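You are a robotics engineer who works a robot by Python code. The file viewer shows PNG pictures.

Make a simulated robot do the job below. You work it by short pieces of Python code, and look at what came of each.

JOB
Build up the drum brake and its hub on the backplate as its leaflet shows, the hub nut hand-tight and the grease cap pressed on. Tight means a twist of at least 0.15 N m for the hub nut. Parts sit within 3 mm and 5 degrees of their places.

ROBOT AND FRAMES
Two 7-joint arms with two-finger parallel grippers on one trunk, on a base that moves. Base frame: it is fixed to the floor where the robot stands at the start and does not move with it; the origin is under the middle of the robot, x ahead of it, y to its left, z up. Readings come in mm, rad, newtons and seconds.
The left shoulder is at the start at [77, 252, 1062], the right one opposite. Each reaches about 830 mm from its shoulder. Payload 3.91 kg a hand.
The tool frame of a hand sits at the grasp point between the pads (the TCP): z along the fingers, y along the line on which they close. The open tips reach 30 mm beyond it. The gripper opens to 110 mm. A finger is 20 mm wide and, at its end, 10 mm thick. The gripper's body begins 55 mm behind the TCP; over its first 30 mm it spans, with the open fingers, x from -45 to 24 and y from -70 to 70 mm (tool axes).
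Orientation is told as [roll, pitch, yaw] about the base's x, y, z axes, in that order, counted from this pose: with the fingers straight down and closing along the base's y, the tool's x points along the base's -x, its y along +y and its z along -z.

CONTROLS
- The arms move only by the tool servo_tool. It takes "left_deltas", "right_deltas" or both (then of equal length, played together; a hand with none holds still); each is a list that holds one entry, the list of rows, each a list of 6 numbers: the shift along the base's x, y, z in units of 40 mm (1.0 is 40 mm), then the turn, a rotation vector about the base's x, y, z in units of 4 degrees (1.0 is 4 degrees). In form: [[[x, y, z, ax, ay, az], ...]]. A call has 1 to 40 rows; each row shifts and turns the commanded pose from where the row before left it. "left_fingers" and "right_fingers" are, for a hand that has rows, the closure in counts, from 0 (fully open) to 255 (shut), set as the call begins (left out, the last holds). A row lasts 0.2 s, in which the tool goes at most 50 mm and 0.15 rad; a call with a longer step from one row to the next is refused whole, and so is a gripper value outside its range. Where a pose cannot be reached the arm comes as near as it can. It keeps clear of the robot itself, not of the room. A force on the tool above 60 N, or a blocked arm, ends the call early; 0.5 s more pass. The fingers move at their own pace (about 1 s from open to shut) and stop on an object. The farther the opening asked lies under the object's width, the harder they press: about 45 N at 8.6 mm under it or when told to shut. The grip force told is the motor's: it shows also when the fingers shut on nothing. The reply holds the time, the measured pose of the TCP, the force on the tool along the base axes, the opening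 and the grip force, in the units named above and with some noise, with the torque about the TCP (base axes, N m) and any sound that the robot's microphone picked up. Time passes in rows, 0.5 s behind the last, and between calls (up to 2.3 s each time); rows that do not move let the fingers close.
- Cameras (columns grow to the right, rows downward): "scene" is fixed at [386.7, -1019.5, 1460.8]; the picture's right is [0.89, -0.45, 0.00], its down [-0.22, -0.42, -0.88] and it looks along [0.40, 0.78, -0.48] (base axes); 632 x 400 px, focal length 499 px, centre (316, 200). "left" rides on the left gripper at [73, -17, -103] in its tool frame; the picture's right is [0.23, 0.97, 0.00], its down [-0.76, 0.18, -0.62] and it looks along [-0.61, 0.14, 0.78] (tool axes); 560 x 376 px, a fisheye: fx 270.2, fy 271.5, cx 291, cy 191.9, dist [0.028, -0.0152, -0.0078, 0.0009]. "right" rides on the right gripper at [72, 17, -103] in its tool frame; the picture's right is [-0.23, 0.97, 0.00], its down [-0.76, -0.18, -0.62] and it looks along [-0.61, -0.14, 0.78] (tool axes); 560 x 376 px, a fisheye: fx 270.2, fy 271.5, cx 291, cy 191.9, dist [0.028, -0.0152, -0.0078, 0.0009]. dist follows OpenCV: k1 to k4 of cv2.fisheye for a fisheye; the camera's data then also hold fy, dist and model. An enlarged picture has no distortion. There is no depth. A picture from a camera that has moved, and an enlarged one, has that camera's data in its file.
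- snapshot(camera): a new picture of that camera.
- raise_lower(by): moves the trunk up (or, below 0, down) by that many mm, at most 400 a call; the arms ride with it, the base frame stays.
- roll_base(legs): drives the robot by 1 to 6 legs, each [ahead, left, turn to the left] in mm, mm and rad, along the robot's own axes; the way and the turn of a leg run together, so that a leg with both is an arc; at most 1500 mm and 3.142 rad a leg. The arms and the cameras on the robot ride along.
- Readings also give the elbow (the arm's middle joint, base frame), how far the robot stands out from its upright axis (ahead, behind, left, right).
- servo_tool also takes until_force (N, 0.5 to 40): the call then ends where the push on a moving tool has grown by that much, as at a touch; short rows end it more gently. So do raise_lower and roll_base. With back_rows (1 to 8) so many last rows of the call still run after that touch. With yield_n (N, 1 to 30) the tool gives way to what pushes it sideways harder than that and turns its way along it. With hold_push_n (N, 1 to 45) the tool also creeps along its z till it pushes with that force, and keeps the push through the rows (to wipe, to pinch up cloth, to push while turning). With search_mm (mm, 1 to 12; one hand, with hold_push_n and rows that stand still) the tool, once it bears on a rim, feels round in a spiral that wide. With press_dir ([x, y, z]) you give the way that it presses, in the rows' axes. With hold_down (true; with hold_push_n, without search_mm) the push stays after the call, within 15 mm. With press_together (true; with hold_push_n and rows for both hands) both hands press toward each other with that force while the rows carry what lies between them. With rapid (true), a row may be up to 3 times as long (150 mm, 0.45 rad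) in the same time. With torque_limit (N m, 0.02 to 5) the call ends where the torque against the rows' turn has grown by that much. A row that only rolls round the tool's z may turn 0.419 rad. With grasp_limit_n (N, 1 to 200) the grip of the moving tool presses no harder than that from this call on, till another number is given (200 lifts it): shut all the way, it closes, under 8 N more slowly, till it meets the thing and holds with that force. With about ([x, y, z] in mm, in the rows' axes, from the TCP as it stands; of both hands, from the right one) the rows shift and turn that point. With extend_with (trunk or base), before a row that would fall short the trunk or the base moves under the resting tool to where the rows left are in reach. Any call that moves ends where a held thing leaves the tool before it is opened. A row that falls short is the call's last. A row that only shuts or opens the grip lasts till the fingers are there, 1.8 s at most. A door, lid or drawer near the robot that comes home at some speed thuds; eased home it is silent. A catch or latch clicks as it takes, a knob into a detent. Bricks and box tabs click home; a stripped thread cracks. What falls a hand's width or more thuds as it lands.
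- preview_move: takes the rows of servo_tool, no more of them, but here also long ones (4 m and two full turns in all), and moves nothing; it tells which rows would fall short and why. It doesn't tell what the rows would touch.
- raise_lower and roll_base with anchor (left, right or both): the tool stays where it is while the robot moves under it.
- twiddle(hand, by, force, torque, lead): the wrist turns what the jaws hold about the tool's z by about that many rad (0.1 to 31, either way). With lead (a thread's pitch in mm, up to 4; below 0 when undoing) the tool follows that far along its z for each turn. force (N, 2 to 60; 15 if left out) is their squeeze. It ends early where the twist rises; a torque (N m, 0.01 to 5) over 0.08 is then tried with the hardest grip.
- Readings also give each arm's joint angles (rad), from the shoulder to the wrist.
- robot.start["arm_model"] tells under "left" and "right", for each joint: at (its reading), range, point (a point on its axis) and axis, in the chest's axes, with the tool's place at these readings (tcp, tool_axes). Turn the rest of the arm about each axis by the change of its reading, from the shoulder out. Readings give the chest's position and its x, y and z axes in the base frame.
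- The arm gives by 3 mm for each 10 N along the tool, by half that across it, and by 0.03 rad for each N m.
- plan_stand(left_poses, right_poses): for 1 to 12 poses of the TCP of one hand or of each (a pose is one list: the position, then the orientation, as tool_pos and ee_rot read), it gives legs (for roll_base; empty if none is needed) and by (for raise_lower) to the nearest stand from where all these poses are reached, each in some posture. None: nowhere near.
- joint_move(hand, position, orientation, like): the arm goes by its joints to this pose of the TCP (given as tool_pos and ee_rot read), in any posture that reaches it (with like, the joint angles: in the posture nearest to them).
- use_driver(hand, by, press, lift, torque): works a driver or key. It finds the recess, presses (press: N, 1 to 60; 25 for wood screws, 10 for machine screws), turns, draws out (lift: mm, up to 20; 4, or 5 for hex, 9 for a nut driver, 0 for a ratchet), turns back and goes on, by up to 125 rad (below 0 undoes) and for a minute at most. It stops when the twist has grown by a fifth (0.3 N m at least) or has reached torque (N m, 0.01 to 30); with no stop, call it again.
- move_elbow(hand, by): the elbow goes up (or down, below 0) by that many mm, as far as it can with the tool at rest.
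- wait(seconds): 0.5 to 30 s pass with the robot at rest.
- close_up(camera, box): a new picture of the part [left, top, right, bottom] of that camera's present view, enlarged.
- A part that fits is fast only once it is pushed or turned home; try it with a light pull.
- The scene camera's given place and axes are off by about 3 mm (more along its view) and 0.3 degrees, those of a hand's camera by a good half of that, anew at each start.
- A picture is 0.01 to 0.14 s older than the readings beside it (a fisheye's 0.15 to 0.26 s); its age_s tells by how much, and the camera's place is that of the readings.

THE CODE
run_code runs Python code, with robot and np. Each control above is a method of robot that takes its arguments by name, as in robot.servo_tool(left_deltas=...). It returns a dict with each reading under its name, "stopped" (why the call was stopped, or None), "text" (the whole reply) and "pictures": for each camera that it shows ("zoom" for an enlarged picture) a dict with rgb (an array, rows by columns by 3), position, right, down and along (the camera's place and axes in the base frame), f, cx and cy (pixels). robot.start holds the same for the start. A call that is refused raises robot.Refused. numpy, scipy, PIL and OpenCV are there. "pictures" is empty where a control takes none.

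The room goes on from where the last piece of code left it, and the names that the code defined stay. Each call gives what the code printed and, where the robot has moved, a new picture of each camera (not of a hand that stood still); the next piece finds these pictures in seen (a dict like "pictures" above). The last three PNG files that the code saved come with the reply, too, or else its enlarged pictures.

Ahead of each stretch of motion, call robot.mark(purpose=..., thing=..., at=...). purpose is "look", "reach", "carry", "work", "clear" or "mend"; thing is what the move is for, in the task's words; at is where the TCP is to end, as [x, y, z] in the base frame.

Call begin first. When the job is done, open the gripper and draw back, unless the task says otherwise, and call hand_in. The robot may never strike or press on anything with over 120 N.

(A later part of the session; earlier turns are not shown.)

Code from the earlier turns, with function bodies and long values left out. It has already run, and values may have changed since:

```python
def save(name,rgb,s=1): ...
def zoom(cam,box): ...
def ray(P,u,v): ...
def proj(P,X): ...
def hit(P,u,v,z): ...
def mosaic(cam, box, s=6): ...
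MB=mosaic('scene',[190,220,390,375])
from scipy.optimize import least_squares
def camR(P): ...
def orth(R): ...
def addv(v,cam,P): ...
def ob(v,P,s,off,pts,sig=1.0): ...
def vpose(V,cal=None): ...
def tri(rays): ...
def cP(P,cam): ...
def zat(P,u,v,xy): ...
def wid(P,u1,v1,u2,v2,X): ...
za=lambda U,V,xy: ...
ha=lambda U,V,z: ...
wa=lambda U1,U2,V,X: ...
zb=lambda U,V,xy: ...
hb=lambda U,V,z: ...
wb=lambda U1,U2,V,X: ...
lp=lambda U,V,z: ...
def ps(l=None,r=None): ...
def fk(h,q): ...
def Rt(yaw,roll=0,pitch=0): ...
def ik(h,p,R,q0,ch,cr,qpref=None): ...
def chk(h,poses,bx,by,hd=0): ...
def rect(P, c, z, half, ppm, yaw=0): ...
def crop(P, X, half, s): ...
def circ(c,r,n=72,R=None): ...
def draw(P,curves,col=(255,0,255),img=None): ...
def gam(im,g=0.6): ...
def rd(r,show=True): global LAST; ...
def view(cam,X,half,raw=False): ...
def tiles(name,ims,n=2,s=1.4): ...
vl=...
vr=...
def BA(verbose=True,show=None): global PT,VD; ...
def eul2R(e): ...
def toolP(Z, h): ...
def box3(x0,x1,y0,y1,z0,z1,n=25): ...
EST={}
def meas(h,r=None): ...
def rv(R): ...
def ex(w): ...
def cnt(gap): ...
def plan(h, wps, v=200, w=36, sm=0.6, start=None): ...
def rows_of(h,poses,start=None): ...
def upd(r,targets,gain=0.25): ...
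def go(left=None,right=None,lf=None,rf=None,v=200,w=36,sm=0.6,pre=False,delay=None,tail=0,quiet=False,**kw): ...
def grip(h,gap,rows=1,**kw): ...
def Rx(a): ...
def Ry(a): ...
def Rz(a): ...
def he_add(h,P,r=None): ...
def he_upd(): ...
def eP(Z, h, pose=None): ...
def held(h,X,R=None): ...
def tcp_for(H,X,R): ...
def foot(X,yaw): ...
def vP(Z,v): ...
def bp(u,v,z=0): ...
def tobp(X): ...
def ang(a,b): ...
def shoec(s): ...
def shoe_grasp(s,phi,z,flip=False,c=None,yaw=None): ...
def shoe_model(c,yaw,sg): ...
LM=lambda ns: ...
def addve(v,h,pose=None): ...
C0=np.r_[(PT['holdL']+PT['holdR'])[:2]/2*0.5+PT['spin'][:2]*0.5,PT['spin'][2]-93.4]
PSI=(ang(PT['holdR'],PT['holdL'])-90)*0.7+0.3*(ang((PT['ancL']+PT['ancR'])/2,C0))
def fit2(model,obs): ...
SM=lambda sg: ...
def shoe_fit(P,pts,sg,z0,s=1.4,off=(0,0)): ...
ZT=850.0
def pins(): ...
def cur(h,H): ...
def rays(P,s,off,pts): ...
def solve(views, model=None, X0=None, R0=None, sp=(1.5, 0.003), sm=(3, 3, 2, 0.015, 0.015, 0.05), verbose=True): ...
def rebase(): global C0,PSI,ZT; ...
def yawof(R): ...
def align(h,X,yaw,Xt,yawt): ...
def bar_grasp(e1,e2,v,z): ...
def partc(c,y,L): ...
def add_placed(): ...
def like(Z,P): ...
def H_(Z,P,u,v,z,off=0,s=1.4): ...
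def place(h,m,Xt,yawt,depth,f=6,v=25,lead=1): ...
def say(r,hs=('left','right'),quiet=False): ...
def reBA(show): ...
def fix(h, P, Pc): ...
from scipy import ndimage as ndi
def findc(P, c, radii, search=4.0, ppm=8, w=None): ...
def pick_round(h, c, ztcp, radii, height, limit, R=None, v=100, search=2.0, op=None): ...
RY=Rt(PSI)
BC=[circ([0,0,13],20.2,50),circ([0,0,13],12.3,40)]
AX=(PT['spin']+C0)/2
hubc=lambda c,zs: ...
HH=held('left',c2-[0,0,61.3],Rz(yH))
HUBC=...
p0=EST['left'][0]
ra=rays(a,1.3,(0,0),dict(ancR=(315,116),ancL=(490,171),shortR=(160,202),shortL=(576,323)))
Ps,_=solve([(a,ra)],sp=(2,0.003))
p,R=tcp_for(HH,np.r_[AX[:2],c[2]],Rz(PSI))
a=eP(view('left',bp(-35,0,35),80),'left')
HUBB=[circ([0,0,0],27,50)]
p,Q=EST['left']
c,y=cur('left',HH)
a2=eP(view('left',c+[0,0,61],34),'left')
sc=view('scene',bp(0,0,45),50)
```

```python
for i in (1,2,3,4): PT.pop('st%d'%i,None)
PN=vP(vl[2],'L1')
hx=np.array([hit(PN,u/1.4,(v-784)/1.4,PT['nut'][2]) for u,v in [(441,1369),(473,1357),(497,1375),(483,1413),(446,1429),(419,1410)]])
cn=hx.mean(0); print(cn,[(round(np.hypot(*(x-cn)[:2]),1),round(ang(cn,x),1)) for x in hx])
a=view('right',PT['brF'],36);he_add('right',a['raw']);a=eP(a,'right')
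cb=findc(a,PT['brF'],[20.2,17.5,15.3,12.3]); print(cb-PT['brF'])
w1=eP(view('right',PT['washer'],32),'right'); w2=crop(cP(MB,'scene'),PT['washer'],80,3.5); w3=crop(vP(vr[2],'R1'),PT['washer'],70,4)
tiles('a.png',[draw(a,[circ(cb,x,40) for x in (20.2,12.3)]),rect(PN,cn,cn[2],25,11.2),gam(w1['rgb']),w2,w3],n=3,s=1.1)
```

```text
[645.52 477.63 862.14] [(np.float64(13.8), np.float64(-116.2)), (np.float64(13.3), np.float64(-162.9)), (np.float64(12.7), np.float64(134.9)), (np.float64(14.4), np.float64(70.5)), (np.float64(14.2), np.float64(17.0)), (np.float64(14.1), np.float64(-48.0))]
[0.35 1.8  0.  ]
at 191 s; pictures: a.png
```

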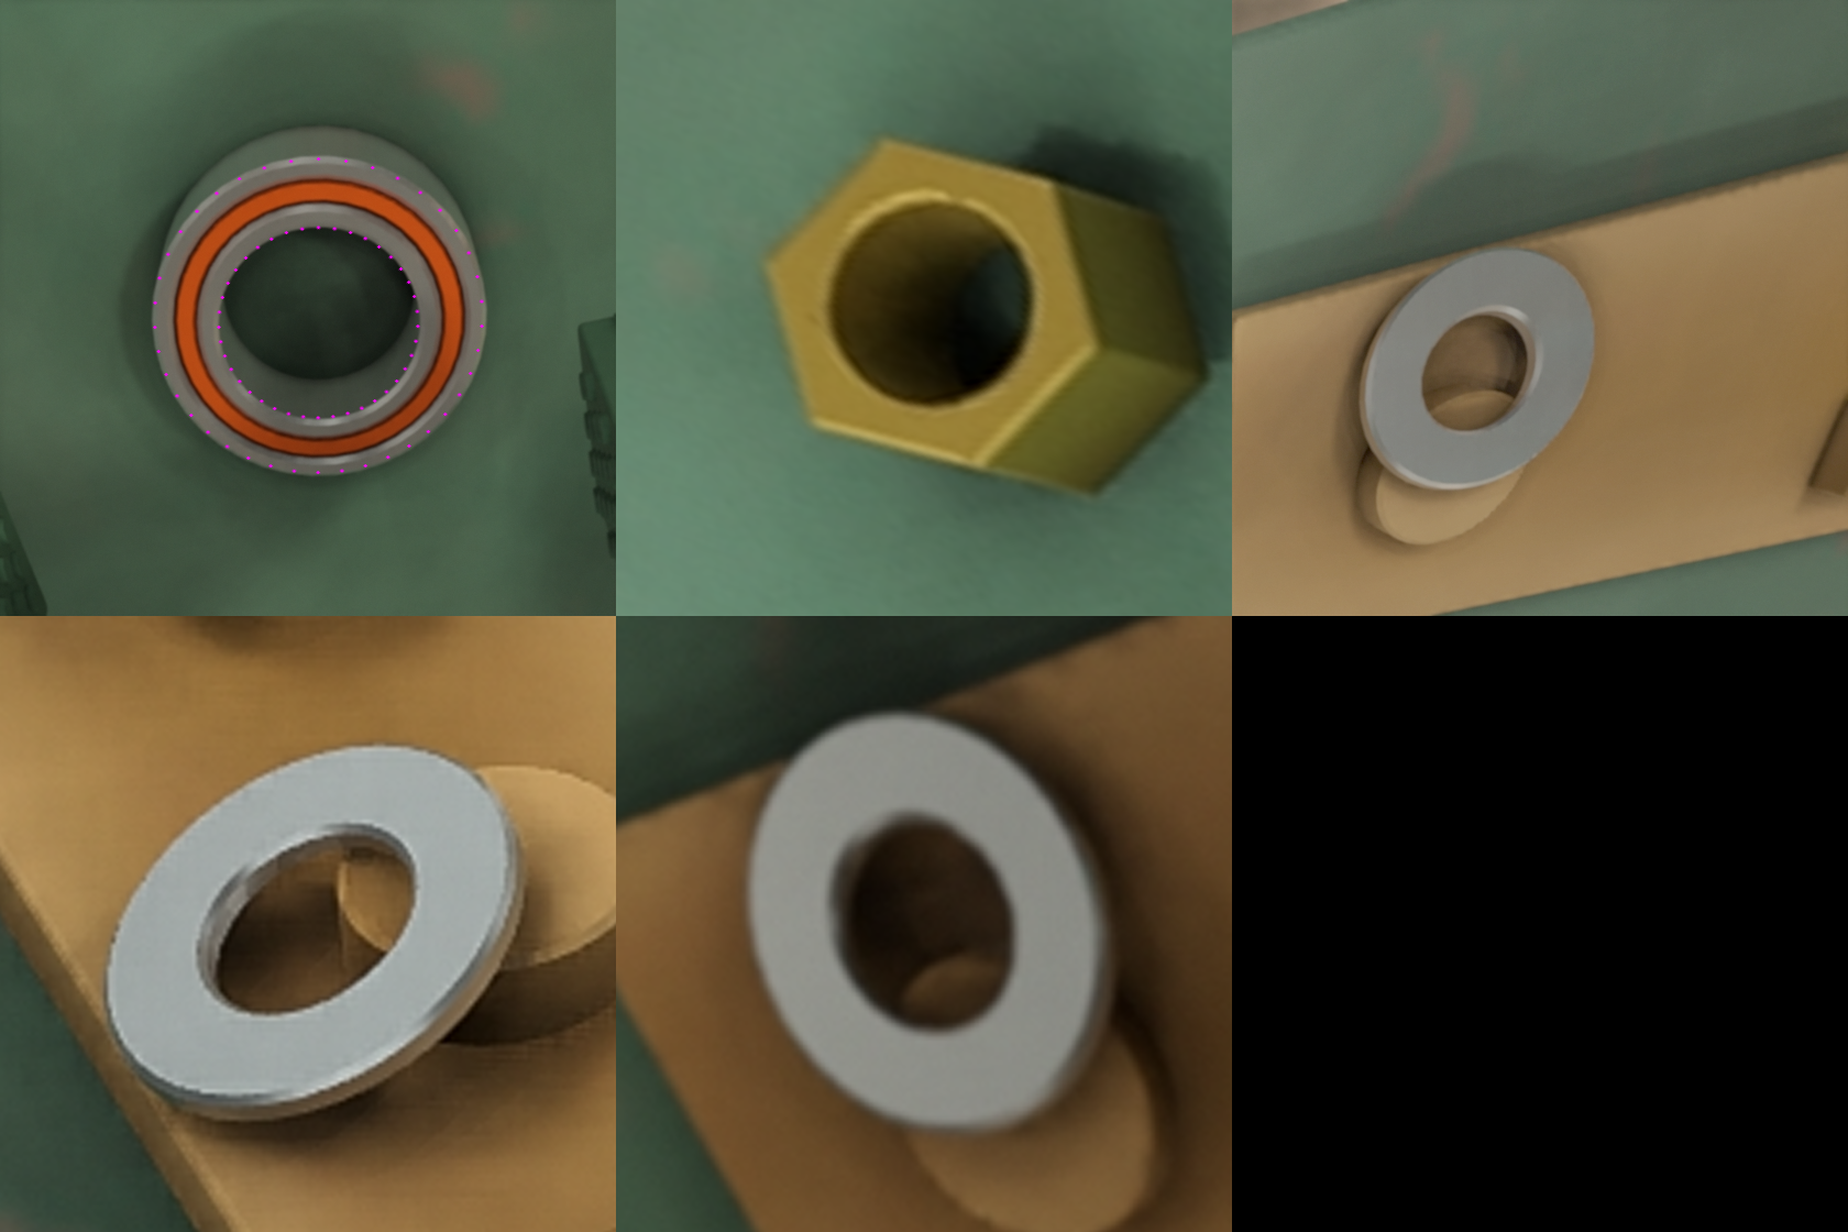

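```python
WO=[(w2,(0,616),[(108,985),(150,870),(260,778),(380,745),(470,770),(512,850),(490,945),(400,1040),(270,1095),(170,1090)],[(197,945),(250,868),(345,822),(412,855),(400,950),(300,1012),(230,1005)]),
(w3,(616,616),[(900,712),(790,765),(748,890),(790,1035),(900,1118),(990,1128),(1075,1050),(1100,930),(1060,800),(980,730)],[(910,810),(832,880),(860,990),(940,1032),(1015,940),(985,850)]),
(w1,(1232,0),[(1520,249),(1430,285),(1366,390),(1400,465),(1460,487),(1540,450),(1594,340),(1575,275)],[(1500,306),(1422,385),(1465,432),(1535,380)])]
def wf(x):
    n=np.array([x[3],x[4],1]);n/=np.linalg.norm(n);r=[]
    for k,(P,off,o,i) in enumerate(WO):
        pos=P['position']+x[7+3*k:10+3*k]
        for pts,rad in ((o,x[5]),(i,x[6])):
            for u,v in pts:
                dd=ray(P,(u-off[0])/1.1,(v-off[1])/1.1);X=pos+dd*((x[:3]-pos)@n)/(dd@n);r.append((np.linalg.norm(X-x[:3])-rad)/0.2)
    return np.r_[r,x[7:]/0.8]
sw=least_squares(wf,np.r_[PT['washer'],-0.3,0,16,8.5,np.zeros(9)]);x=sw.x;NW=np.array([x[3],x[4],1]);NW/=np.linalg.norm(NW)
print(x,np.degrees(np.arccos(NW[2])),ang([0,0],NW),np.std(sw.fun))
robot.mark(purpose='clear',thing='hub',at=list(EST['left'][0]+[0,0,50]))
grip('left',62)
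p,Q=EST['left']; gN=np.array([645.3,477.3,ZT+33]); RN=Rt(15)
wl=[(p+[0,0,52],None,130),(gN+[0,-130,140],RN),(gN+[0,0,42],RN,170)]
wr=[([cb[0],cb[1],ZT+38],RY,60)]
go(left=wl,right=wr,pre=True)
robot.mark(purpose='reach',thing='outer bearing',at=[cb[0],cb[1],ZT+38])
go(left=wl,right=wr)
r=grip('right',0,grasp_limit_n=20)
p,Q=EST['right']; g=eP(view('right',cb,36),'right'); c2=findc(g,[p[0],p[1],PT['brF'][2]],[20.2,17.5,15.3,12.3],2)
HB=held('right',c2-[0,0,13]); print(HB[0])
sc=view('scene',bp(0,0,45),60)
tiles('a.png',[draw(g,partc(c2-[0,0,13],0,BC)),gam(sc['rgb'],0.8)],s=1.1)
```

```text
[ 568.91 -342.15  866.72   -0.36   -0.02   16.8     8.98   -0.09    0.56    0.55    0.2     0.64   -0.68   -0.11   -1.21    0.13] 20.05852404060283 -177.60619211485394 1.2180440774639516
l pos [669.  -47.2 993.7] est [669.6 -46.1 994.2] rpy [0.  0.2 4.1] F [0.0, -0.5, -0.1] T [-0.02, -0.03, -0.01] gap 62.7 0.0
20 rows every row is in reach
l pos [644.4 479.  924.9] est [645.1 477.7 924.9] rpy [-0.1 -0.1 14.9] F [-0.4, -0.1, 0.1] T [0.0, -0.03, 0.03] gap 62.7 0.0
r pos [ 601.2 -457.2  888.9] est [ 602.1 -458.2  888.1] rpy [-0.3  0.1  4. ] F [-0.7, -0.3, -0.1] T [0.0, -0.01, 0.03] gap 58.3 0.1
r pos [ 601.3 -457.3  888.9] est [ 601.9 -458.   888.3] rpy [ 0.1 -0.1  3.7] F [-0.3, -0.3, 0.2] T [-0.01, 0.01, -0.01] gap 40.1 18.2
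[-0.78  0.33 38.3 ]
at 198 s; pictures: scene, right, left, a.png
```

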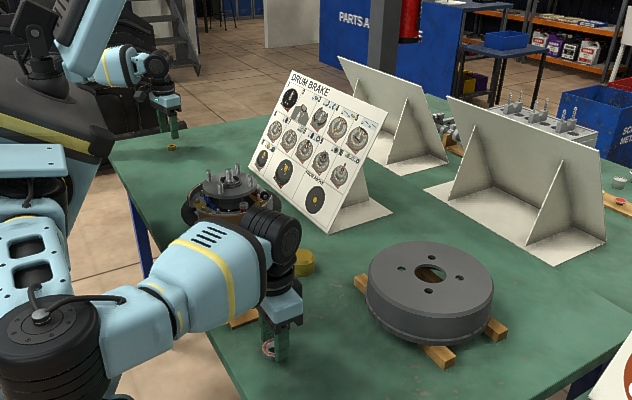

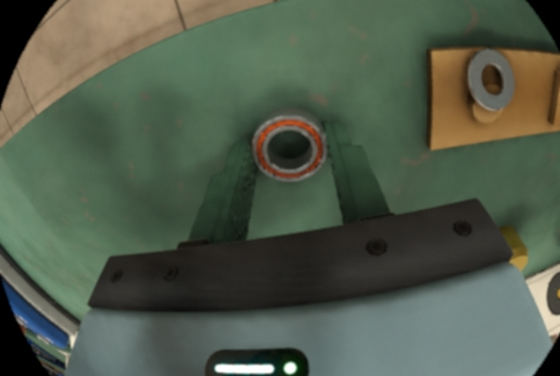

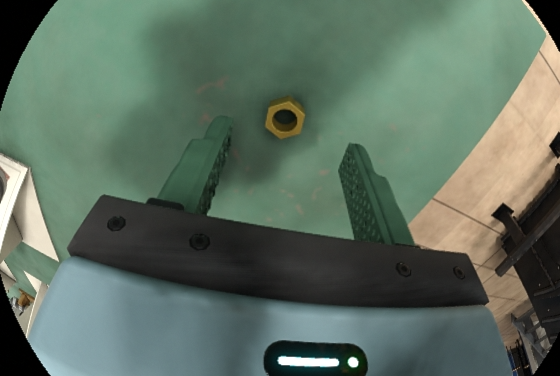

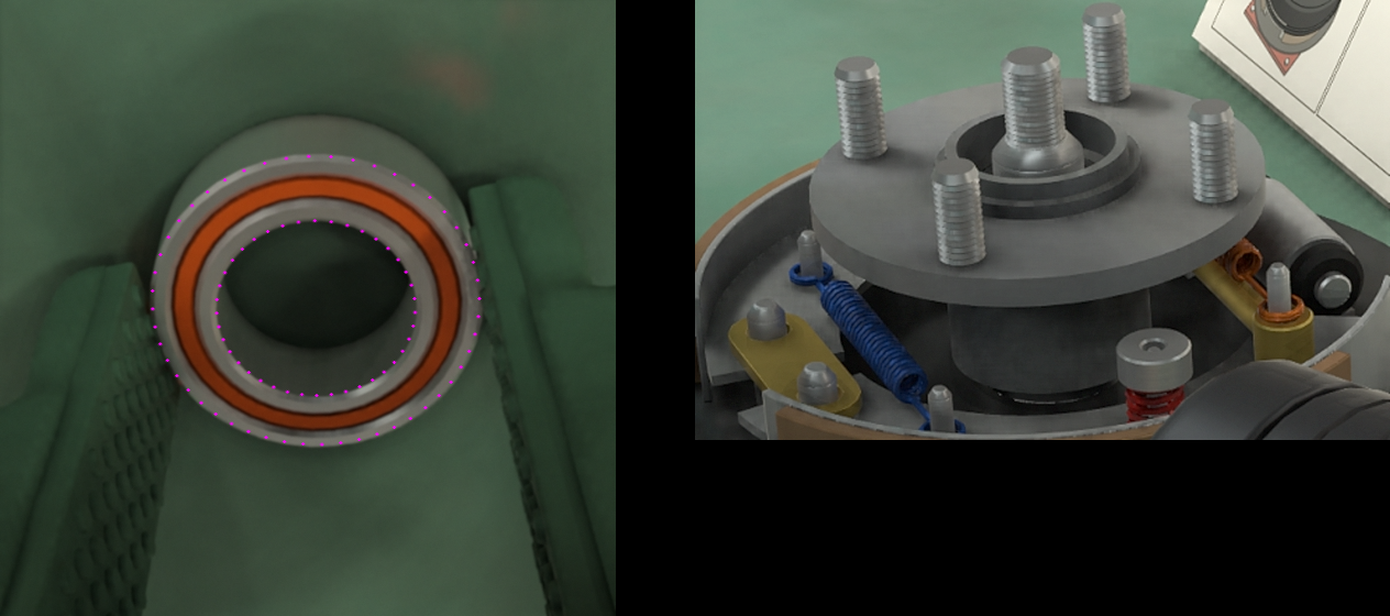

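```python
PT.pop('brF',None)
for n,(u,v) in dict(sA=(857,68),sB=(955,168),sC=(1211,109),sD=(1103,13)).items():
    X=hit(sc,(u-695)/1.1,v/1.1,C0[2]+84.1); q=tobp(X); print(n,q,np.hypot(*q[:2]).round(1),np.degrees(np.arctan2(q[1],q[0])).round(1))
print(tobp(hit(sc,(1031-695)/1.1,57/1.1,C0[2]+93.4)))
p=PT['spin']+[0,0,4]-RY@HB[0]; p0=EST['right'][0]
robot.mark(purpose='carry',thing='outer bearing',at=list(p-[0,0,37]))
go(right=[(p0+[0,5,75],None,170),([650,-210,1050],RY),(p+[0,-5,20],RY),(p,RY,80)])
a=eP(view('right',PT['spin']+[0,0,8],34),'right'); a2=eP(view('right',bp(-20,0,55),72),'right')
c,_=cur('right',HB)
tiles('a.png',[draw(x,partc(c,0,BC),(0,255,255),draw(x,LM(['spin','ancL','ancR','shortL','shortR','holdL','holdR'])+[circ(PT['spin'],6.3,24),circ(bp(0,0,68.2),23.9,50)],img=gam(x['rgb'],0.8))) for x in (a,a2)],s=1.4)
```

```text
sA [-35.75  34.64  84.1 ] 49.8 135.9
sB [-34.82 -34.54  84.1 ] 49.0 -135.2
sC [ 35.89 -34.79  84.1 ] 50.0 -44.1
sD [35.05 35.42 84.1 ] 49.8 45.3
[ 0.19 -0.6  93.4 ]
r pos [ 668.6  -46.8 1034.7] est [ 669.   -46.1 1035.9] rpy [ 0.1 -0.1  3.7] F [-1.2, 0.1, -0.3] T [-0.01, 0.01, 0.01] gap 40.1 18.0
at 202 s; pictures: scene, right, a.png
```

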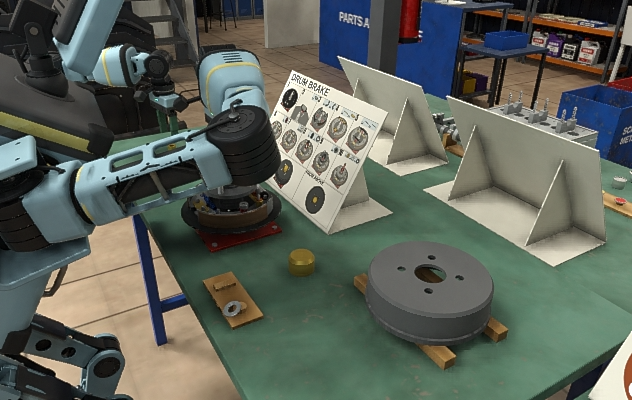

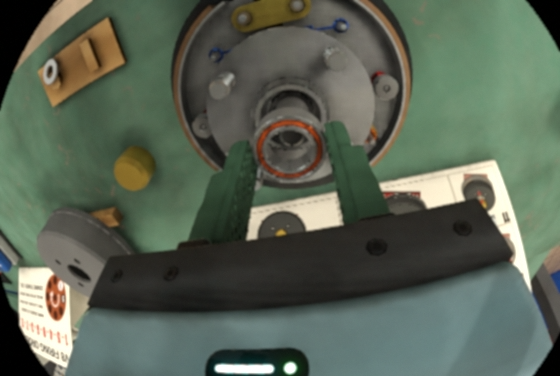

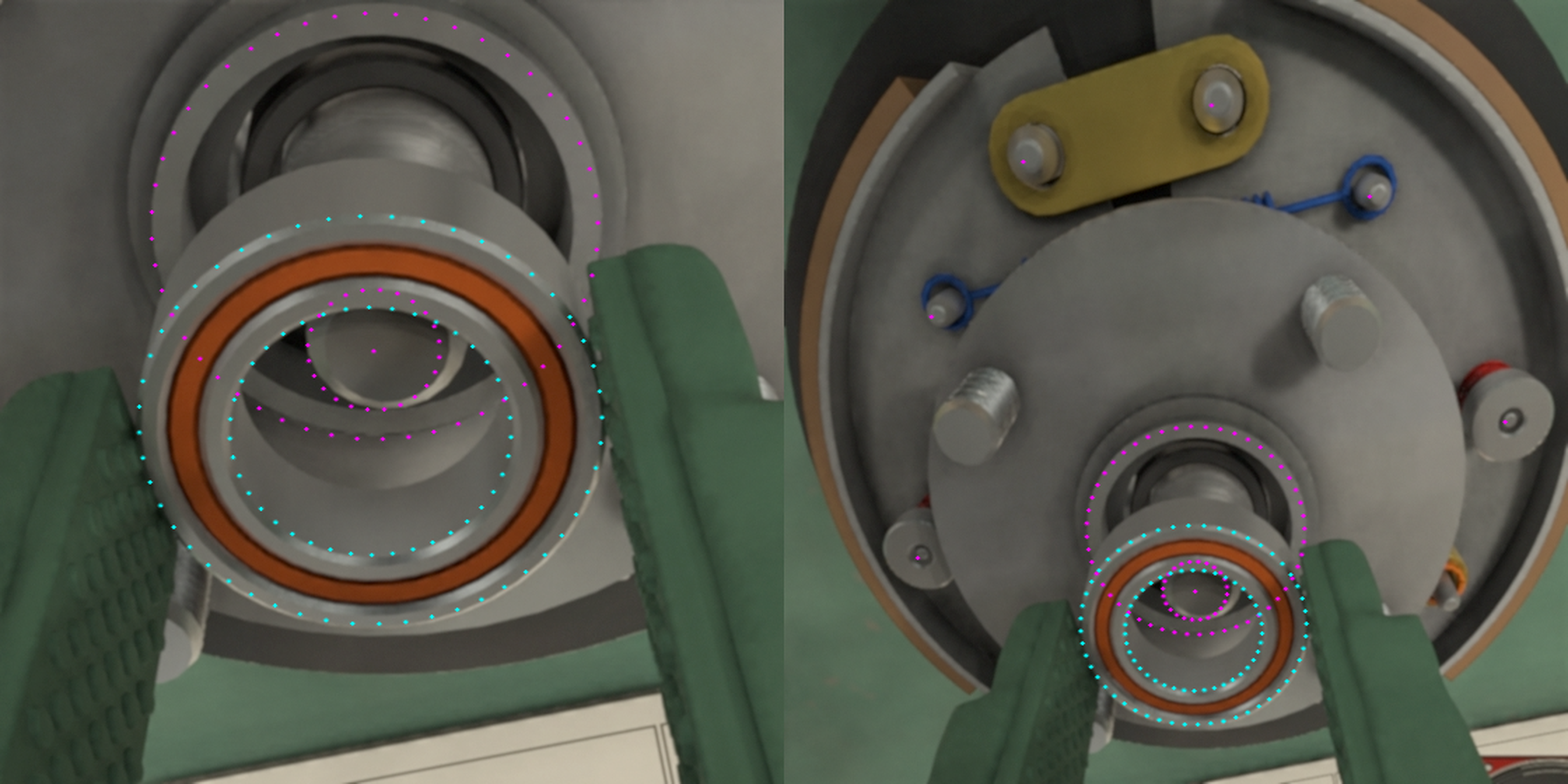

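```python
ra=rays(a,1.4,(0,0),dict(spin=(383,342)))+rays(a2,1.4,(784,0),dict(ancR=(1029,152),ancL=(1218,98),shortR=(938,311),shortL=(1378,191),holdR=(922,553),holdL=(1512,419)))
Ps,_=solve([(a,ra)],sp=(2,0.003)); fix('right',a,Ps[0]); c,_=cur('right',HB); print(tobp(c))
A2=like(a2,Ps[0]); ring=findc(A2,bp(0,0,68.2),[23.9,21.1],1.5); print('ring',tobp(ring))
for n,(u,v) in dict(sA=(1346,334),sB=(967,431)).items(): PT[n]=H_(a2,Ps[0],u,v,84.1,784); print(tobp(PT[n]))
tg=AX*0.6+ring*0.4
r=place('right',(c,np.eye(3)),tg,0,tobp(c)[2]-60+3,f=8,lead=2)
print(tobp(cur('right',HB)[0]))
a=eP(view('right',bp(0,0,72),34),'right')
tiles('a.png',[gam(a['rgb'],0.8)],n=1,s=1.1)
```

```text
rms 0.56 [] cam corr [ 0.8 -0.9 -0.2 -3.2 -0.4  1.9]
 fix right [ 0.84 -1.07 -0.09]
[ 0.5  -1.43 96.9 ]
ring [ 0.04 -0.95 68.2 ]
[-36.1   33.75  84.1 ]
[-35.69 -35.79  84.1 ]
 align shift [-0.59  1.01  0.  ] turn 0.0
  ! right off target by [-1.26  1.5  10.05] [ 0.23 -0.02 -0.17]
r pos [ 668.   -44.7 1006. ] est [ 668.   -44.7 1006. ] rpy [ 0.1 -0.1  3.7] F [-0.3, -0.9, 0.5] T [0.01, 0.0, 0.05] gap 40.1 17.1
  t 204.4 ["stopped in row 10 (right hand): the force on the tool changed by as much as was asked; the commanded pose now lies on the row's line, as far along as the tool got"]
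 went down 29.8
[-1.16  1.35 67.05]
at 204 s; pictures: scene, right, a.png
```

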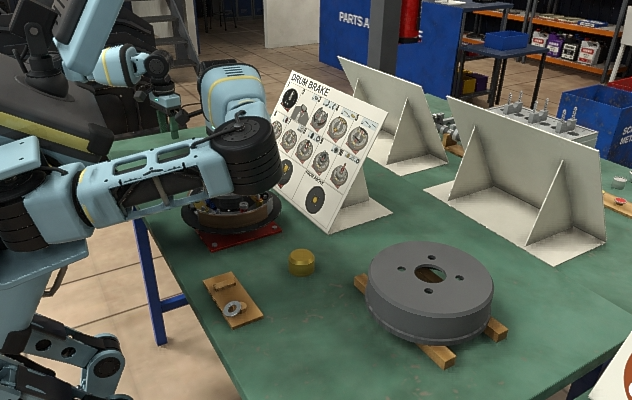

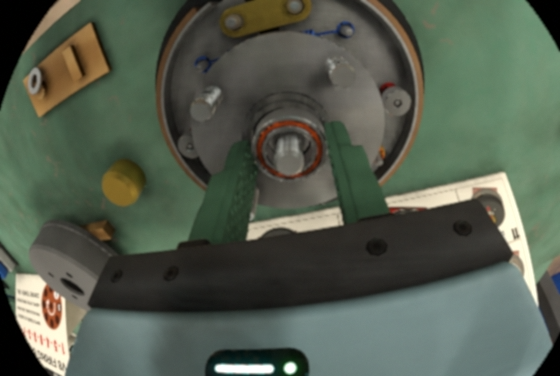

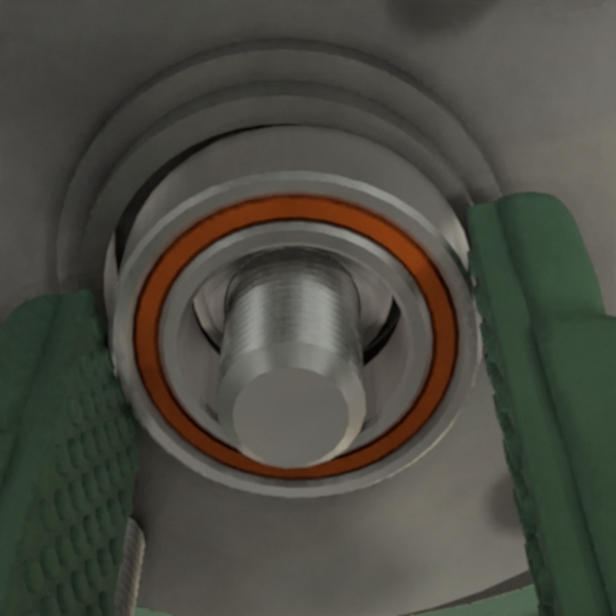

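```python
a=eP(view('right',bp(0,0,72),30),'right'); a2=eP(view('right',bp(-20,0,55),72),'right')
c,_=cur('right',HB); ct=findc(a,c+[0,0,13],[17.5,15.3,12.3],1.5); print('bearing now',ct-c)
zr_=c[2]+0.6
rr=rect(a,c,zr_,30,13); 
cc=[circ([c[0],c[1],zr_],x,60) for x in (23.9,21.1)]
tiles('a.png',[draw(a,cc+[circ(c,20.5,60)],img=gam(a['rgb'],0.7)),draw(a2,LM(['spin','ancL','ancR','shortL','shortR','holdL','holdR','sA','sB']),img=gam(a2['rgb'],0.8))],s=1.6)
```

```text
bearing now [ 0.45 -0.2  13.  ]
at 204 s; pictures: a.png
```

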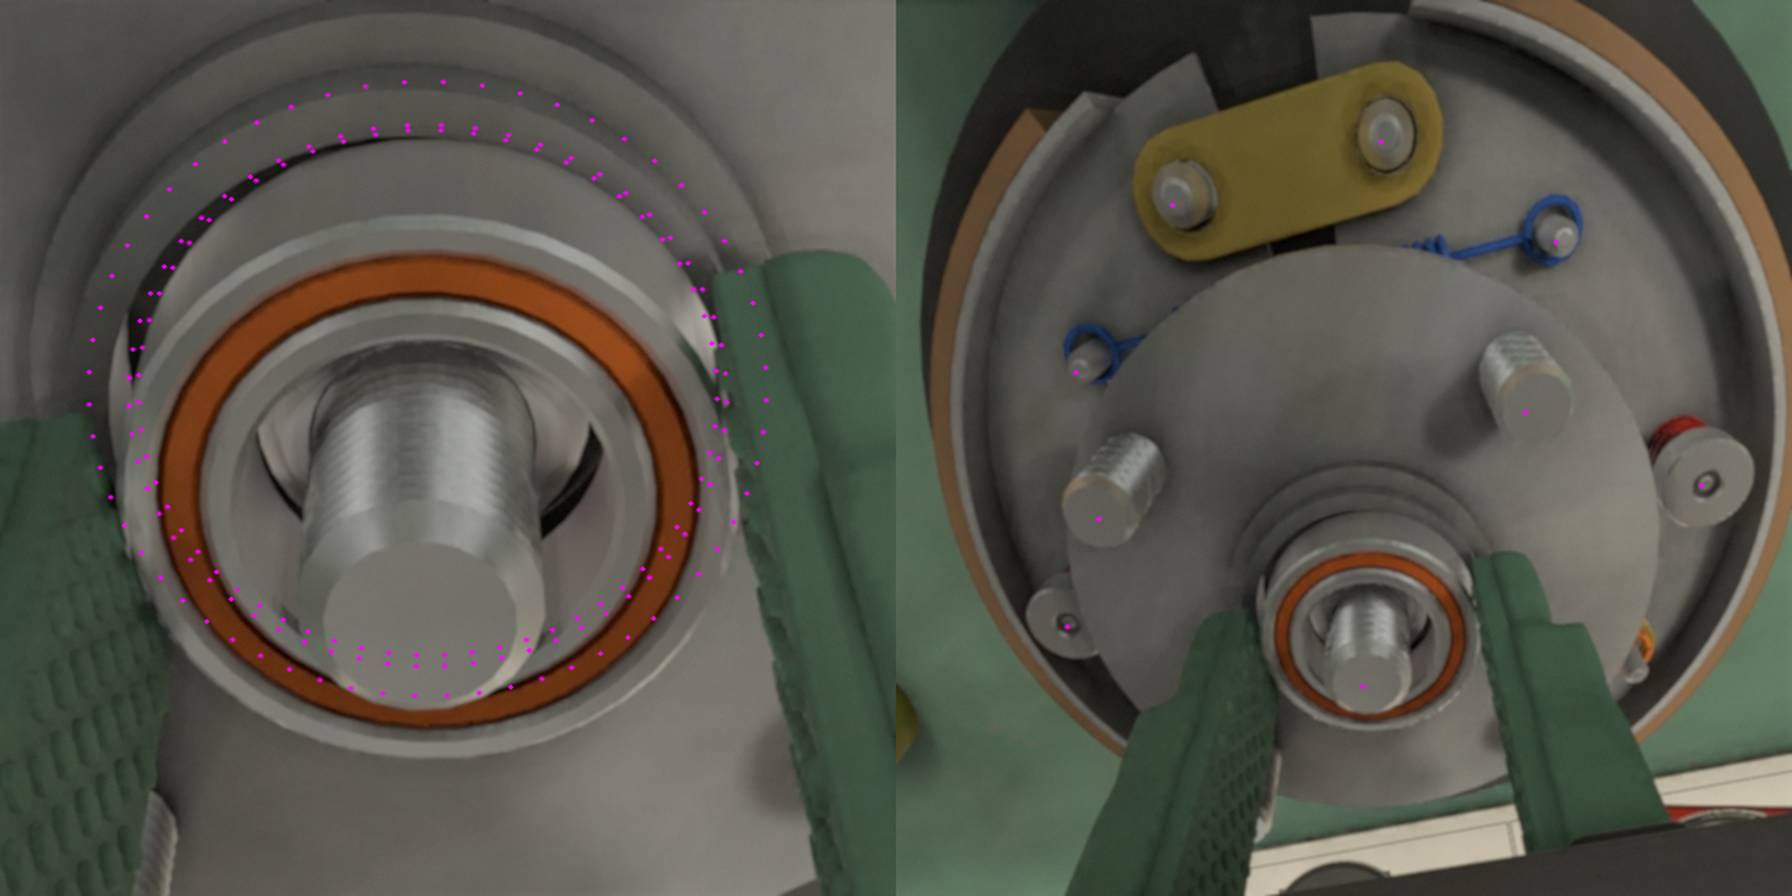

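```python
p,Q=EST['right']
r=go(right=[(p+[-0.15,-1.15,0.4],None,4),(p+[-0.15,-1.15,-11],None)],v=15,sm=0.3,until_force=8)
print(tobp(cur('right',HB)[0]))
a=eP(view('right',bp(0,0,72),34),'right')
tiles('a.png',[gam(a['rgb'],0.8)],n=1,s=1.1)
```

```text
! right off target by [ 1.15 -1.35  9.1 ] [ 0.25 -0.33  0.06]
r pos [ 669.   -47.2 1004.1] est [ 669.   -47.2 1004.1] rpy [ 0.3 -0.4  3.8] F [-1.7, 0.5, -0.8] T [-0.01, 0.01, 0.02] gap 40.0 18.3
  t 206.1 ["stopped in row 6 (right hand): the force on the tool changed by as much as was asked; the commanded pose now lies on the row's line, as far along as the tool got"]
[-0.1  -1.06 65.16]
at 206 s; pictures: scene, a.png
```

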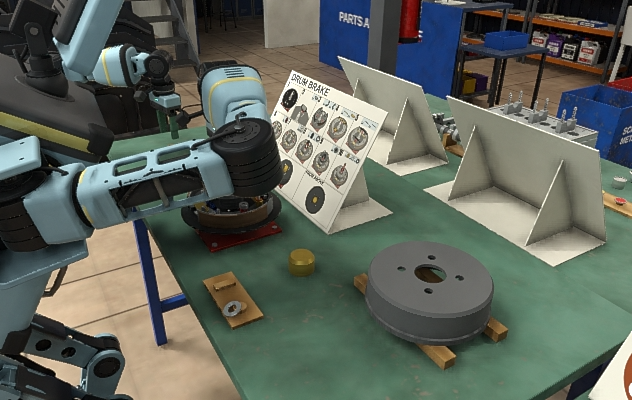

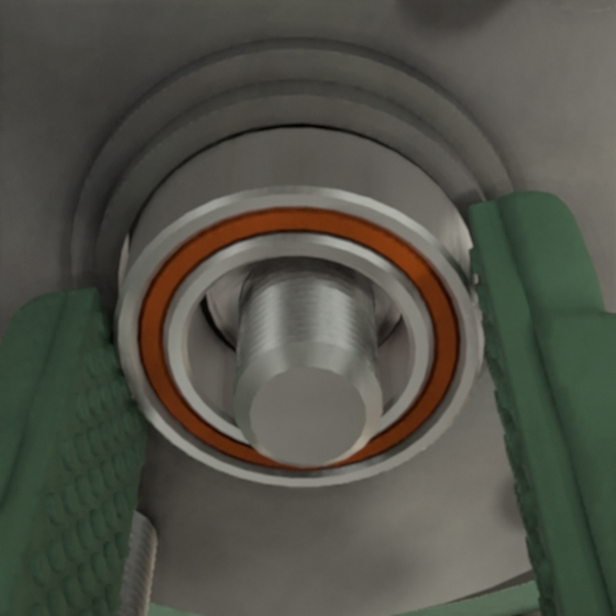

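```python
from scipy.optimize import minimize
def fit3d(P,c0,rings,free=(0,1,2,3,4),t0=(0,0),arc=None,blurs=(4,2,1.0)):
    # rings: (radius, dz); returns centre and rotation
    t=np.linspace(0,2*np.pi,120,endpoint=False) if arc is None else np.radians(np.linspace(arc[0],arc[1],90))
    U=np.stack([np.cos(t),np.sin(t),0*t],1); x0=np.r_[c0,t0].astype(float); free=list(free)
    for b in blurs:
        im=ndi.gaussian_filter(gam(P['rgb'],0.7).astype(np.float32),(b,b,0)); gy,gx=np.gradient(im,axis=(0,1))
        def sc(z):
            x=x0.copy();x[free]+=z;R=ex(np.radians([x[3],x[4],0]));tot=0
            for r,dz in rings:
                q=proj(P,x[:3]+(U*r+[0,0,dz])@R.T)-.5;n=proj(P,x[:3]+(U*(r+.1)+[0,0,dz])@R.T)-.5-q;n/=np.linalg.norm(n,axis=1)[:,None];g=0
                for k in range(3): g=g+(ndi.map_coordinates(gx[...,k],[q[:,1],q[:,0]],order=1)*n[:,0]+ndi.map_coordinates(gy[...,k],[q[:,1],q[:,0]],order=1)*n[:,1])**2
                tot+=(g**.25).mean()
            return -tot
        s=minimize(sc,np.zeros(len(free)),method='Nelder-Mead',options=dict(initial_simplex=np.vstack([np.zeros(len(free)),np.diag(np.array([.4,.4,.6,2,2])[free])]),xatol=.01,fatol=1e-4))
        x0[free]+=s.x
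    return x0[:3],ex(np.radians([x0[3],x0[4],0])),x0[3:]
a=eP(view('right',bp(0,0,72),30),'right'); a2=eP(view('right',bp(-20,0,55),72),'right')
c,_=cur('right',HB)
cg,Rg,tg_=fit3d(g,c2,[(17.7,0),(15.1,0)],free=(0,1)); 
best=[fit3d(a,c+[0.3,0,13],[(17.7,0),(15.1,0)],free=(0,1,3,4),t0=(0,tt)) for tt in (5,8)]
for b_ in best: print(b_[0]-c,b_[2])
cb3,Rb3,_=best[0]
tiles('a.png',[draw(a,[circ(cb3,x,60,Rb3) for x in (17.7,15.1)]+[circ(cb3-Rb3@[0,0,12.2],20.5,60,Rb3)],img=gam(a['rgb'],0.7)),draw(a2,LM(['spin','ancL','ancR','shortL','shortR','holdL','holdR','sA','sB']),img=gam(a2['rgb'],0.8))],s=1.6)
```

```text
[ 0.75 -0.16 13.  ] [2.35 3.31]
[ 0.75 -0.16 13.  ] [2.52 3.25]
at 206 s; pictures: a.png
```

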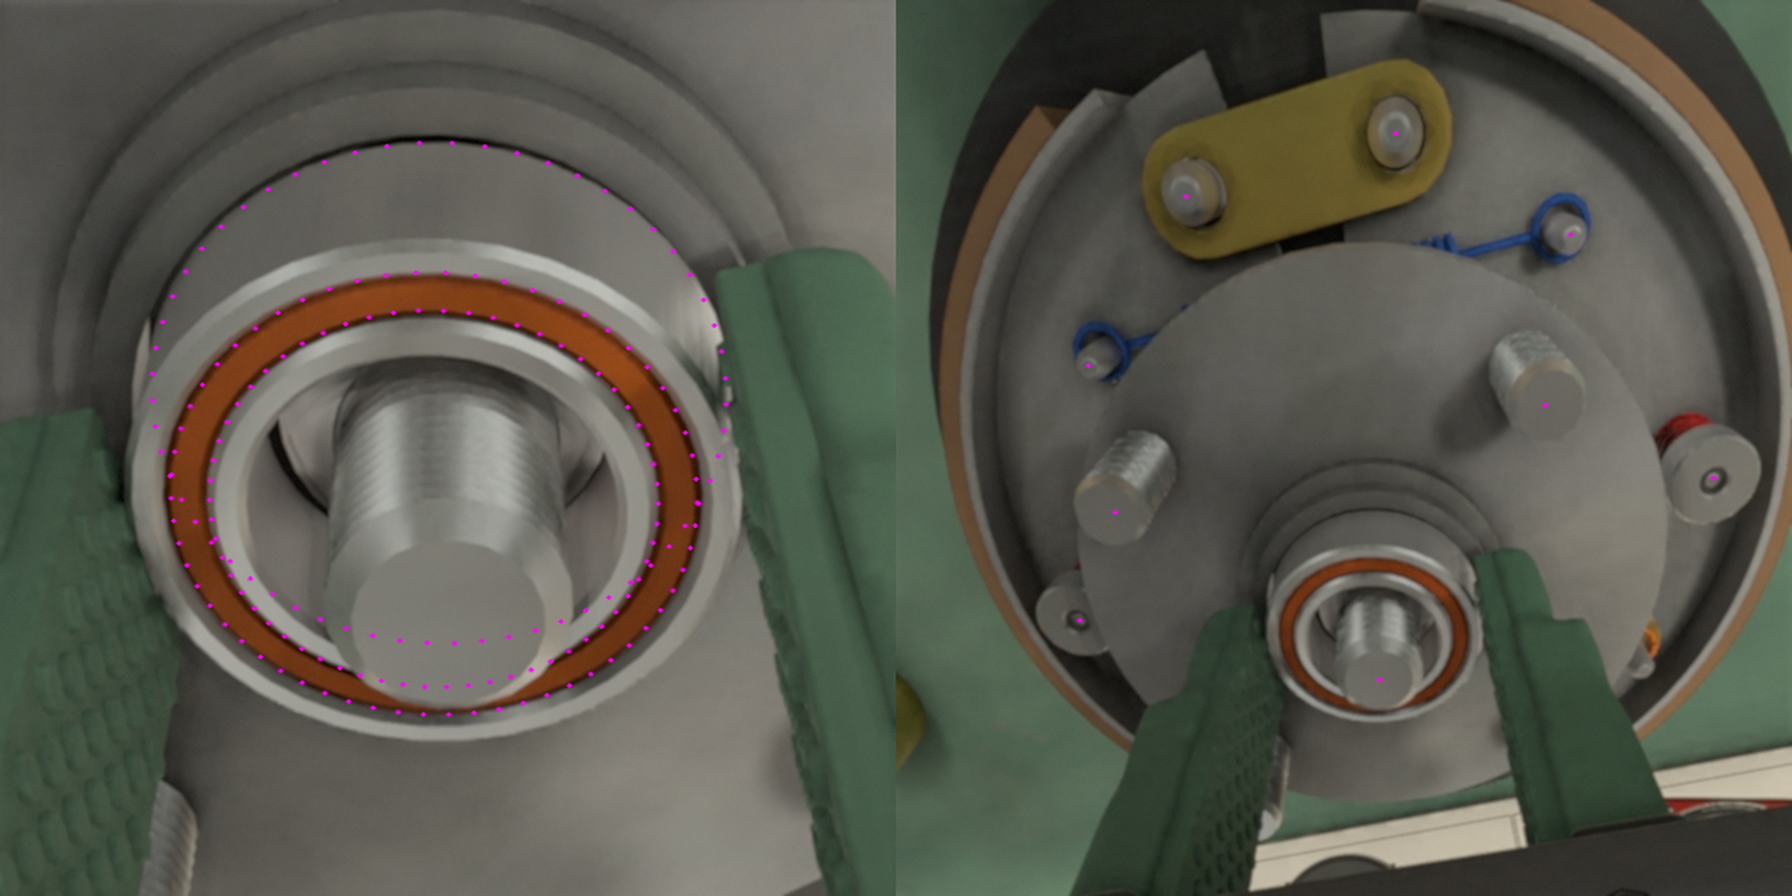

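```python
print('level check',[fit3d(g,c2,[(17.7,0),(15.1,0)],free=f)[0::2] for f in ((0,1,3,4),(0,1,2,3,4))],c2)
print('now',fit3d(a,cb3,[(17.7,0),(15.1,0)],t0=(2,3))[0::2])
ra=rays(a,1.6,(0,0),dict(spin=(448,617)))+rays(a2,1.6,(896,0),dict(ancR=(1187,192),ancL=(1397,130),shortR=(1092,364),shortL=(1573,233),holdR=(1078,620),holdL=(1715,481)))
Ps,_=solve([(a,ra)],sp=(2,0.003)); A=Ps[0]
hb=fit3d(A,bp(0,0,68.2),[(23.9,0),(27,-5.8)],free=(0,1),arc=(115,255),blurs=(2,1))[0]; print('hub ring',tobp(hb))
cb3,Rb3,tl=fit3d(A,cb3+A['position']-a['position'],[(17.7,0),(15.1,0)],t0=(2,3)); print('top',tobp(cb3),'bottom',tobp(cb3-Rb3@[0,0,13]),tl)
tiles('a.png',[draw(A,[circ(hb,23.9,70),circ(hb,21.1,70),circ(hb-[0,0,5.8],27,70)],(0,255,255),draw(A,[circ(cb3,x,60,Rb3) for x in (17.7,15.1)]+[circ(cb3-Rb3@[0,0,12.2],20.5,60,Rb3)],img=gam(a['rgb'],0.7)))],n=1,s=1.8)
```

```text
level check [(array([ 602.56, -457.51,  863.  ]), array([-1.05, -1.49])), (array([ 602.14, -457.47,  863.95]), array([-0.35, -0.08]))] [ 602.66 -457.64  863.  ]
now (array([669.63, -46.64, 981.03]), array([2.88, 7.41]))
 rms 0.74 [] cam corr [ 0.5 -0.  -0.2 -1.7  1.   2.2]
hub ring [-0.29 -1.25 68.2 ]
top [-0.03 -1.14 80.12] bottom [-1.67 -0.41 67.25] [2.71 7.44]
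at 206 s; pictures: a.png
```

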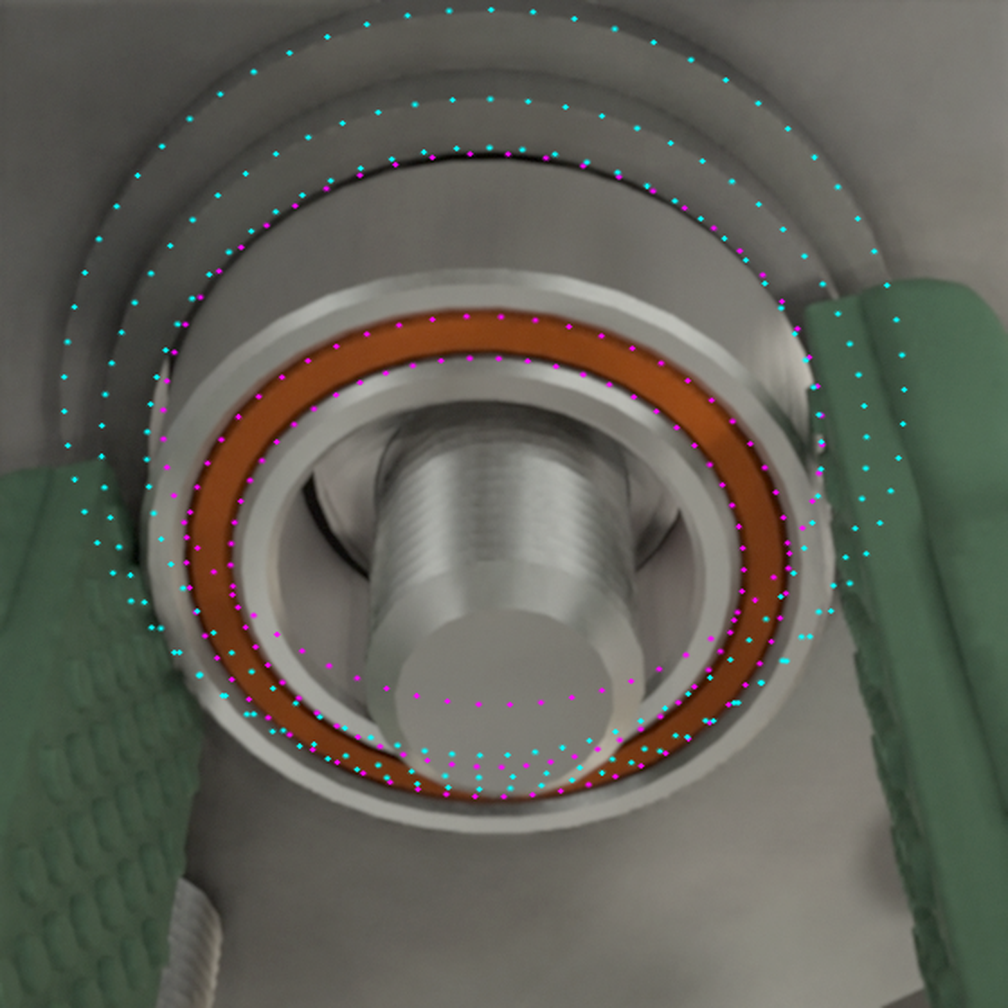

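```python
fix('right',a,A)
def unbias(P,c): 
    dd=c-P['position']; return c+dd/abs(dd[2])*0.95
ct=unbias(A,cb3); HB=held('right',ct-Rb3@[0,0,13],ex(np.radians([1.5,7.4,0]))); print(HB[0])
tg=np.r_[hb[:2]*0.75+AX[:2]*0.25,C0[2]+70]
p,R=tcp_for(HB,tg,np.eye(3)); p0,Q0=EST['right']; print(p-p0)
robot.mark(purpose='mend',thing='outer bearing',at=list(p))
go(right=[(p0+[0,0,2],None,8),(p,R,10)],w=10,sm=0.4)
def bearing_look():
    global a,a2,hb,ct,Rb3,tl
    a=eP(view('right',bp(0,0,74),30),'right'); a2=eP(view('right',bp(-20,0,55),72),'right')
    p,Q=EST['right']; c=p+Q@HB[0]; R=Q@HB[1]
    cb3,Rb3,tl=fit3d(a,c+R@[0,0,13.9],[(17.7,0),(15.1,0)],t0=np.degrees(rv(R))[:2]); ct=unbias(a,cb3)
    hb=fit3d(a,bp(-0.3,-1.2,68.2),[(23.9,0),(27,-5.8)],free=(0,1),arc=(115,255),blurs=(3,2,1))[0]
    print('hub ring',tobp(hb),'top',tobp(ct),'bottom',tobp(ct-Rb3@[0,0,13]),tl)
    tiles('a.png',[draw(a,[circ(hb,23.9,70),circ(hb,21.1,70),circ(hb-[0,0,5.8],27,70)],(0,255,255),draw(a,[circ(cb3,x,60,Rb3) for x in (17.7,15.1)]+[circ(ct-Rb3@[0,0,12.2],20.5,60,Rb3)],img=gam(a['rgb'],0.7))),draw(a2,LM(['spin','ancL','ancR','shortL','shortR','holdL','holdR']),img=gam(a2['rgb'],0.8))],s=1.5)
bearing_look()
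```

```text
fix right [ 0.46 -0.01 -0.22]
[ 0.66  0.96 36.93]
[-3.85  0.63  3.48]
r pos [ 664.6  -46.1 1007.3] est [ 665.4  -46.5 1007.3] rpy [-2.2 -7.   4.1] F [0.0, 0.1, -0.3] T [0.03, -0.01, 0.0] gap 40.0 18.6
hub ring [-0.57 -0.96 68.2 ] top [-0.42 -1.16 82.84] bottom [-0.03 -0.85 69.85] [ 1.46 -1.63]
at 208 s; pictures: scene, right, a.png
```

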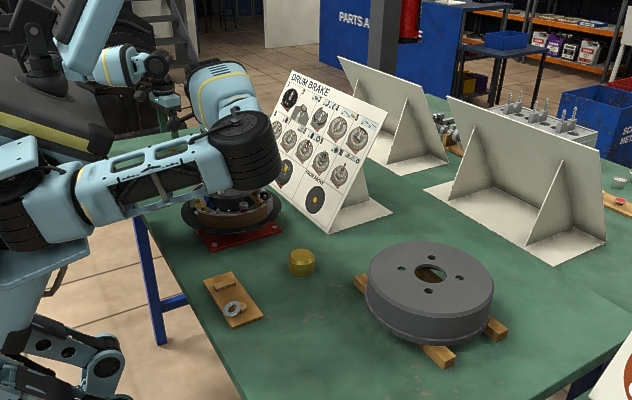

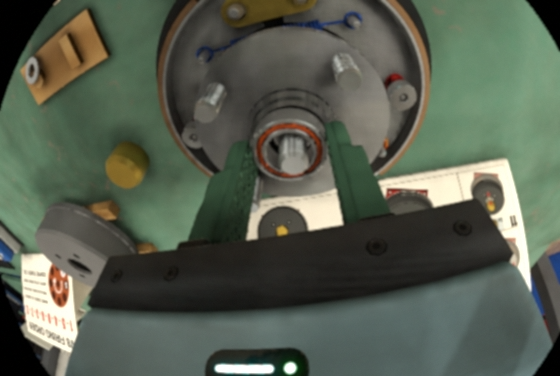

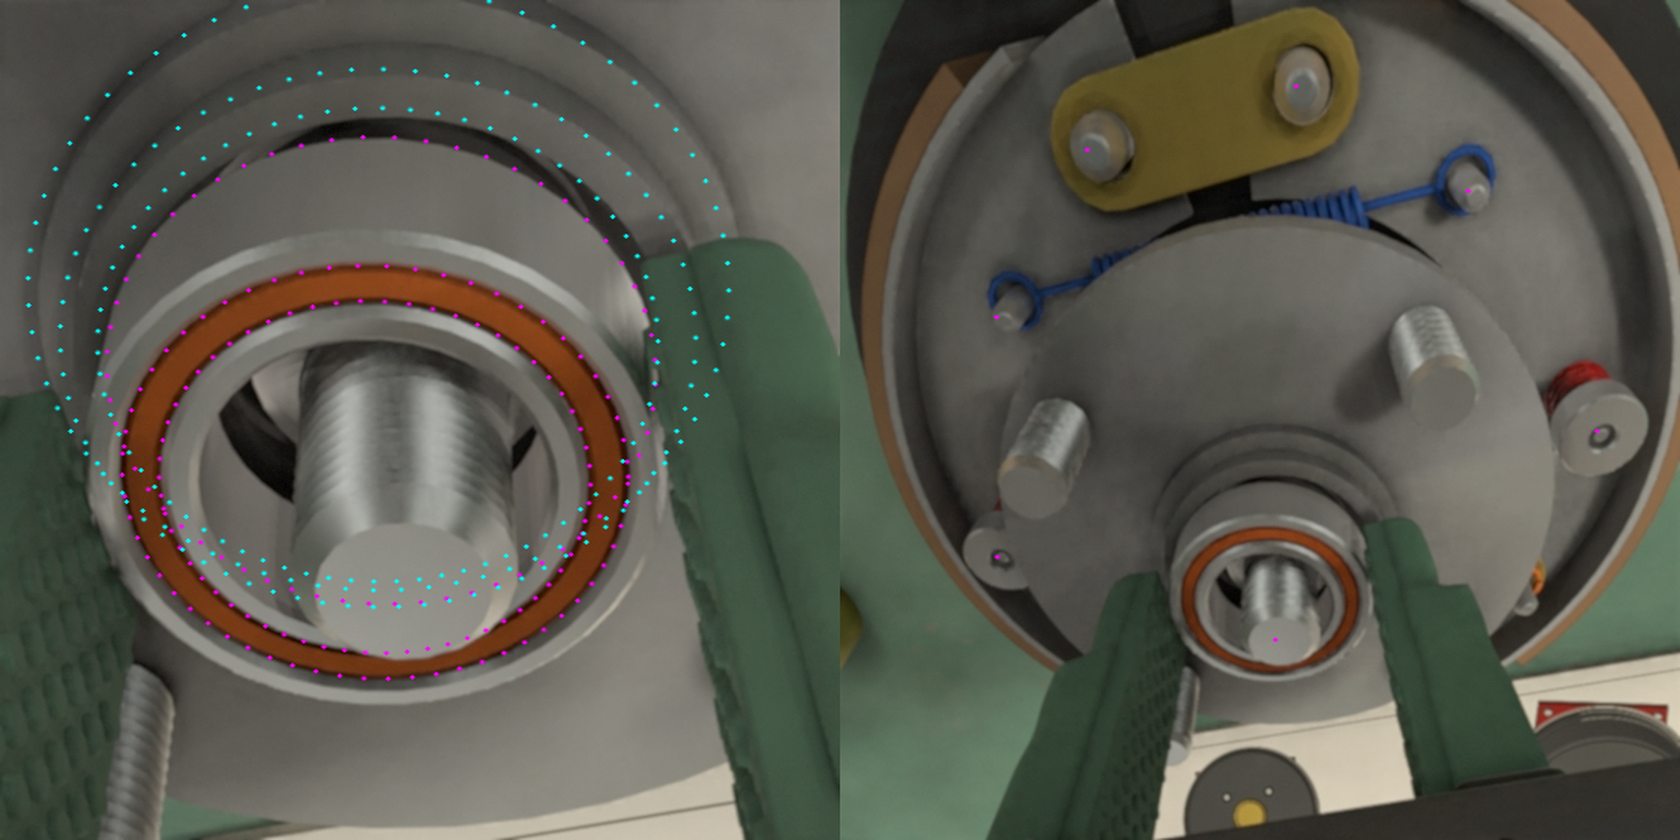

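```python
HB=held('right',ct-Rb3@[0,0,13],ex(np.radians([1.0,-1.2,0]))); p,Q=EST['right']; c=p+Q@HB[0]
p,R=tcp_for(HB,c+[0.25,0.35,0],np.eye(3))
robot.mark(purpose='carry',thing='outer bearing',at=list(p-[0,0,8]))
r=go(right=[(p,R,3),(p+[0,0,-12],R)],v=12,w=5,sm=0.3,until_force=5)
print(tobp(cur('right',HB)[0]))
bearing_look()
```

```text
! right off target by [-1.68  1.27  9.17] [ 0.14  0.14 -0.14]
r pos [ 664.7  -44.2 1004.6] est [ 664.7  -44.2 1004.6] rpy [-2.7 -6.1  4. ] F [0.0, -0.1, 0.4] T [0.02, -0.02, 0.03] gap 40.0 18.4
  t 209.9 ["stopped in row 7 (right hand): the force on the tool changed by as much as was asked; the commanded pose now lies on the row's line, as far along as the tool got"]
[-1.44  0.94 67.01]
hub ring [ 1.48 -1.49 68.2 ] top [-1.34  0.88 80.42] bottom [-2.42  0.72 67.47] [-1.01  4.69]
at 210 s; pictures: scene, a.png
```

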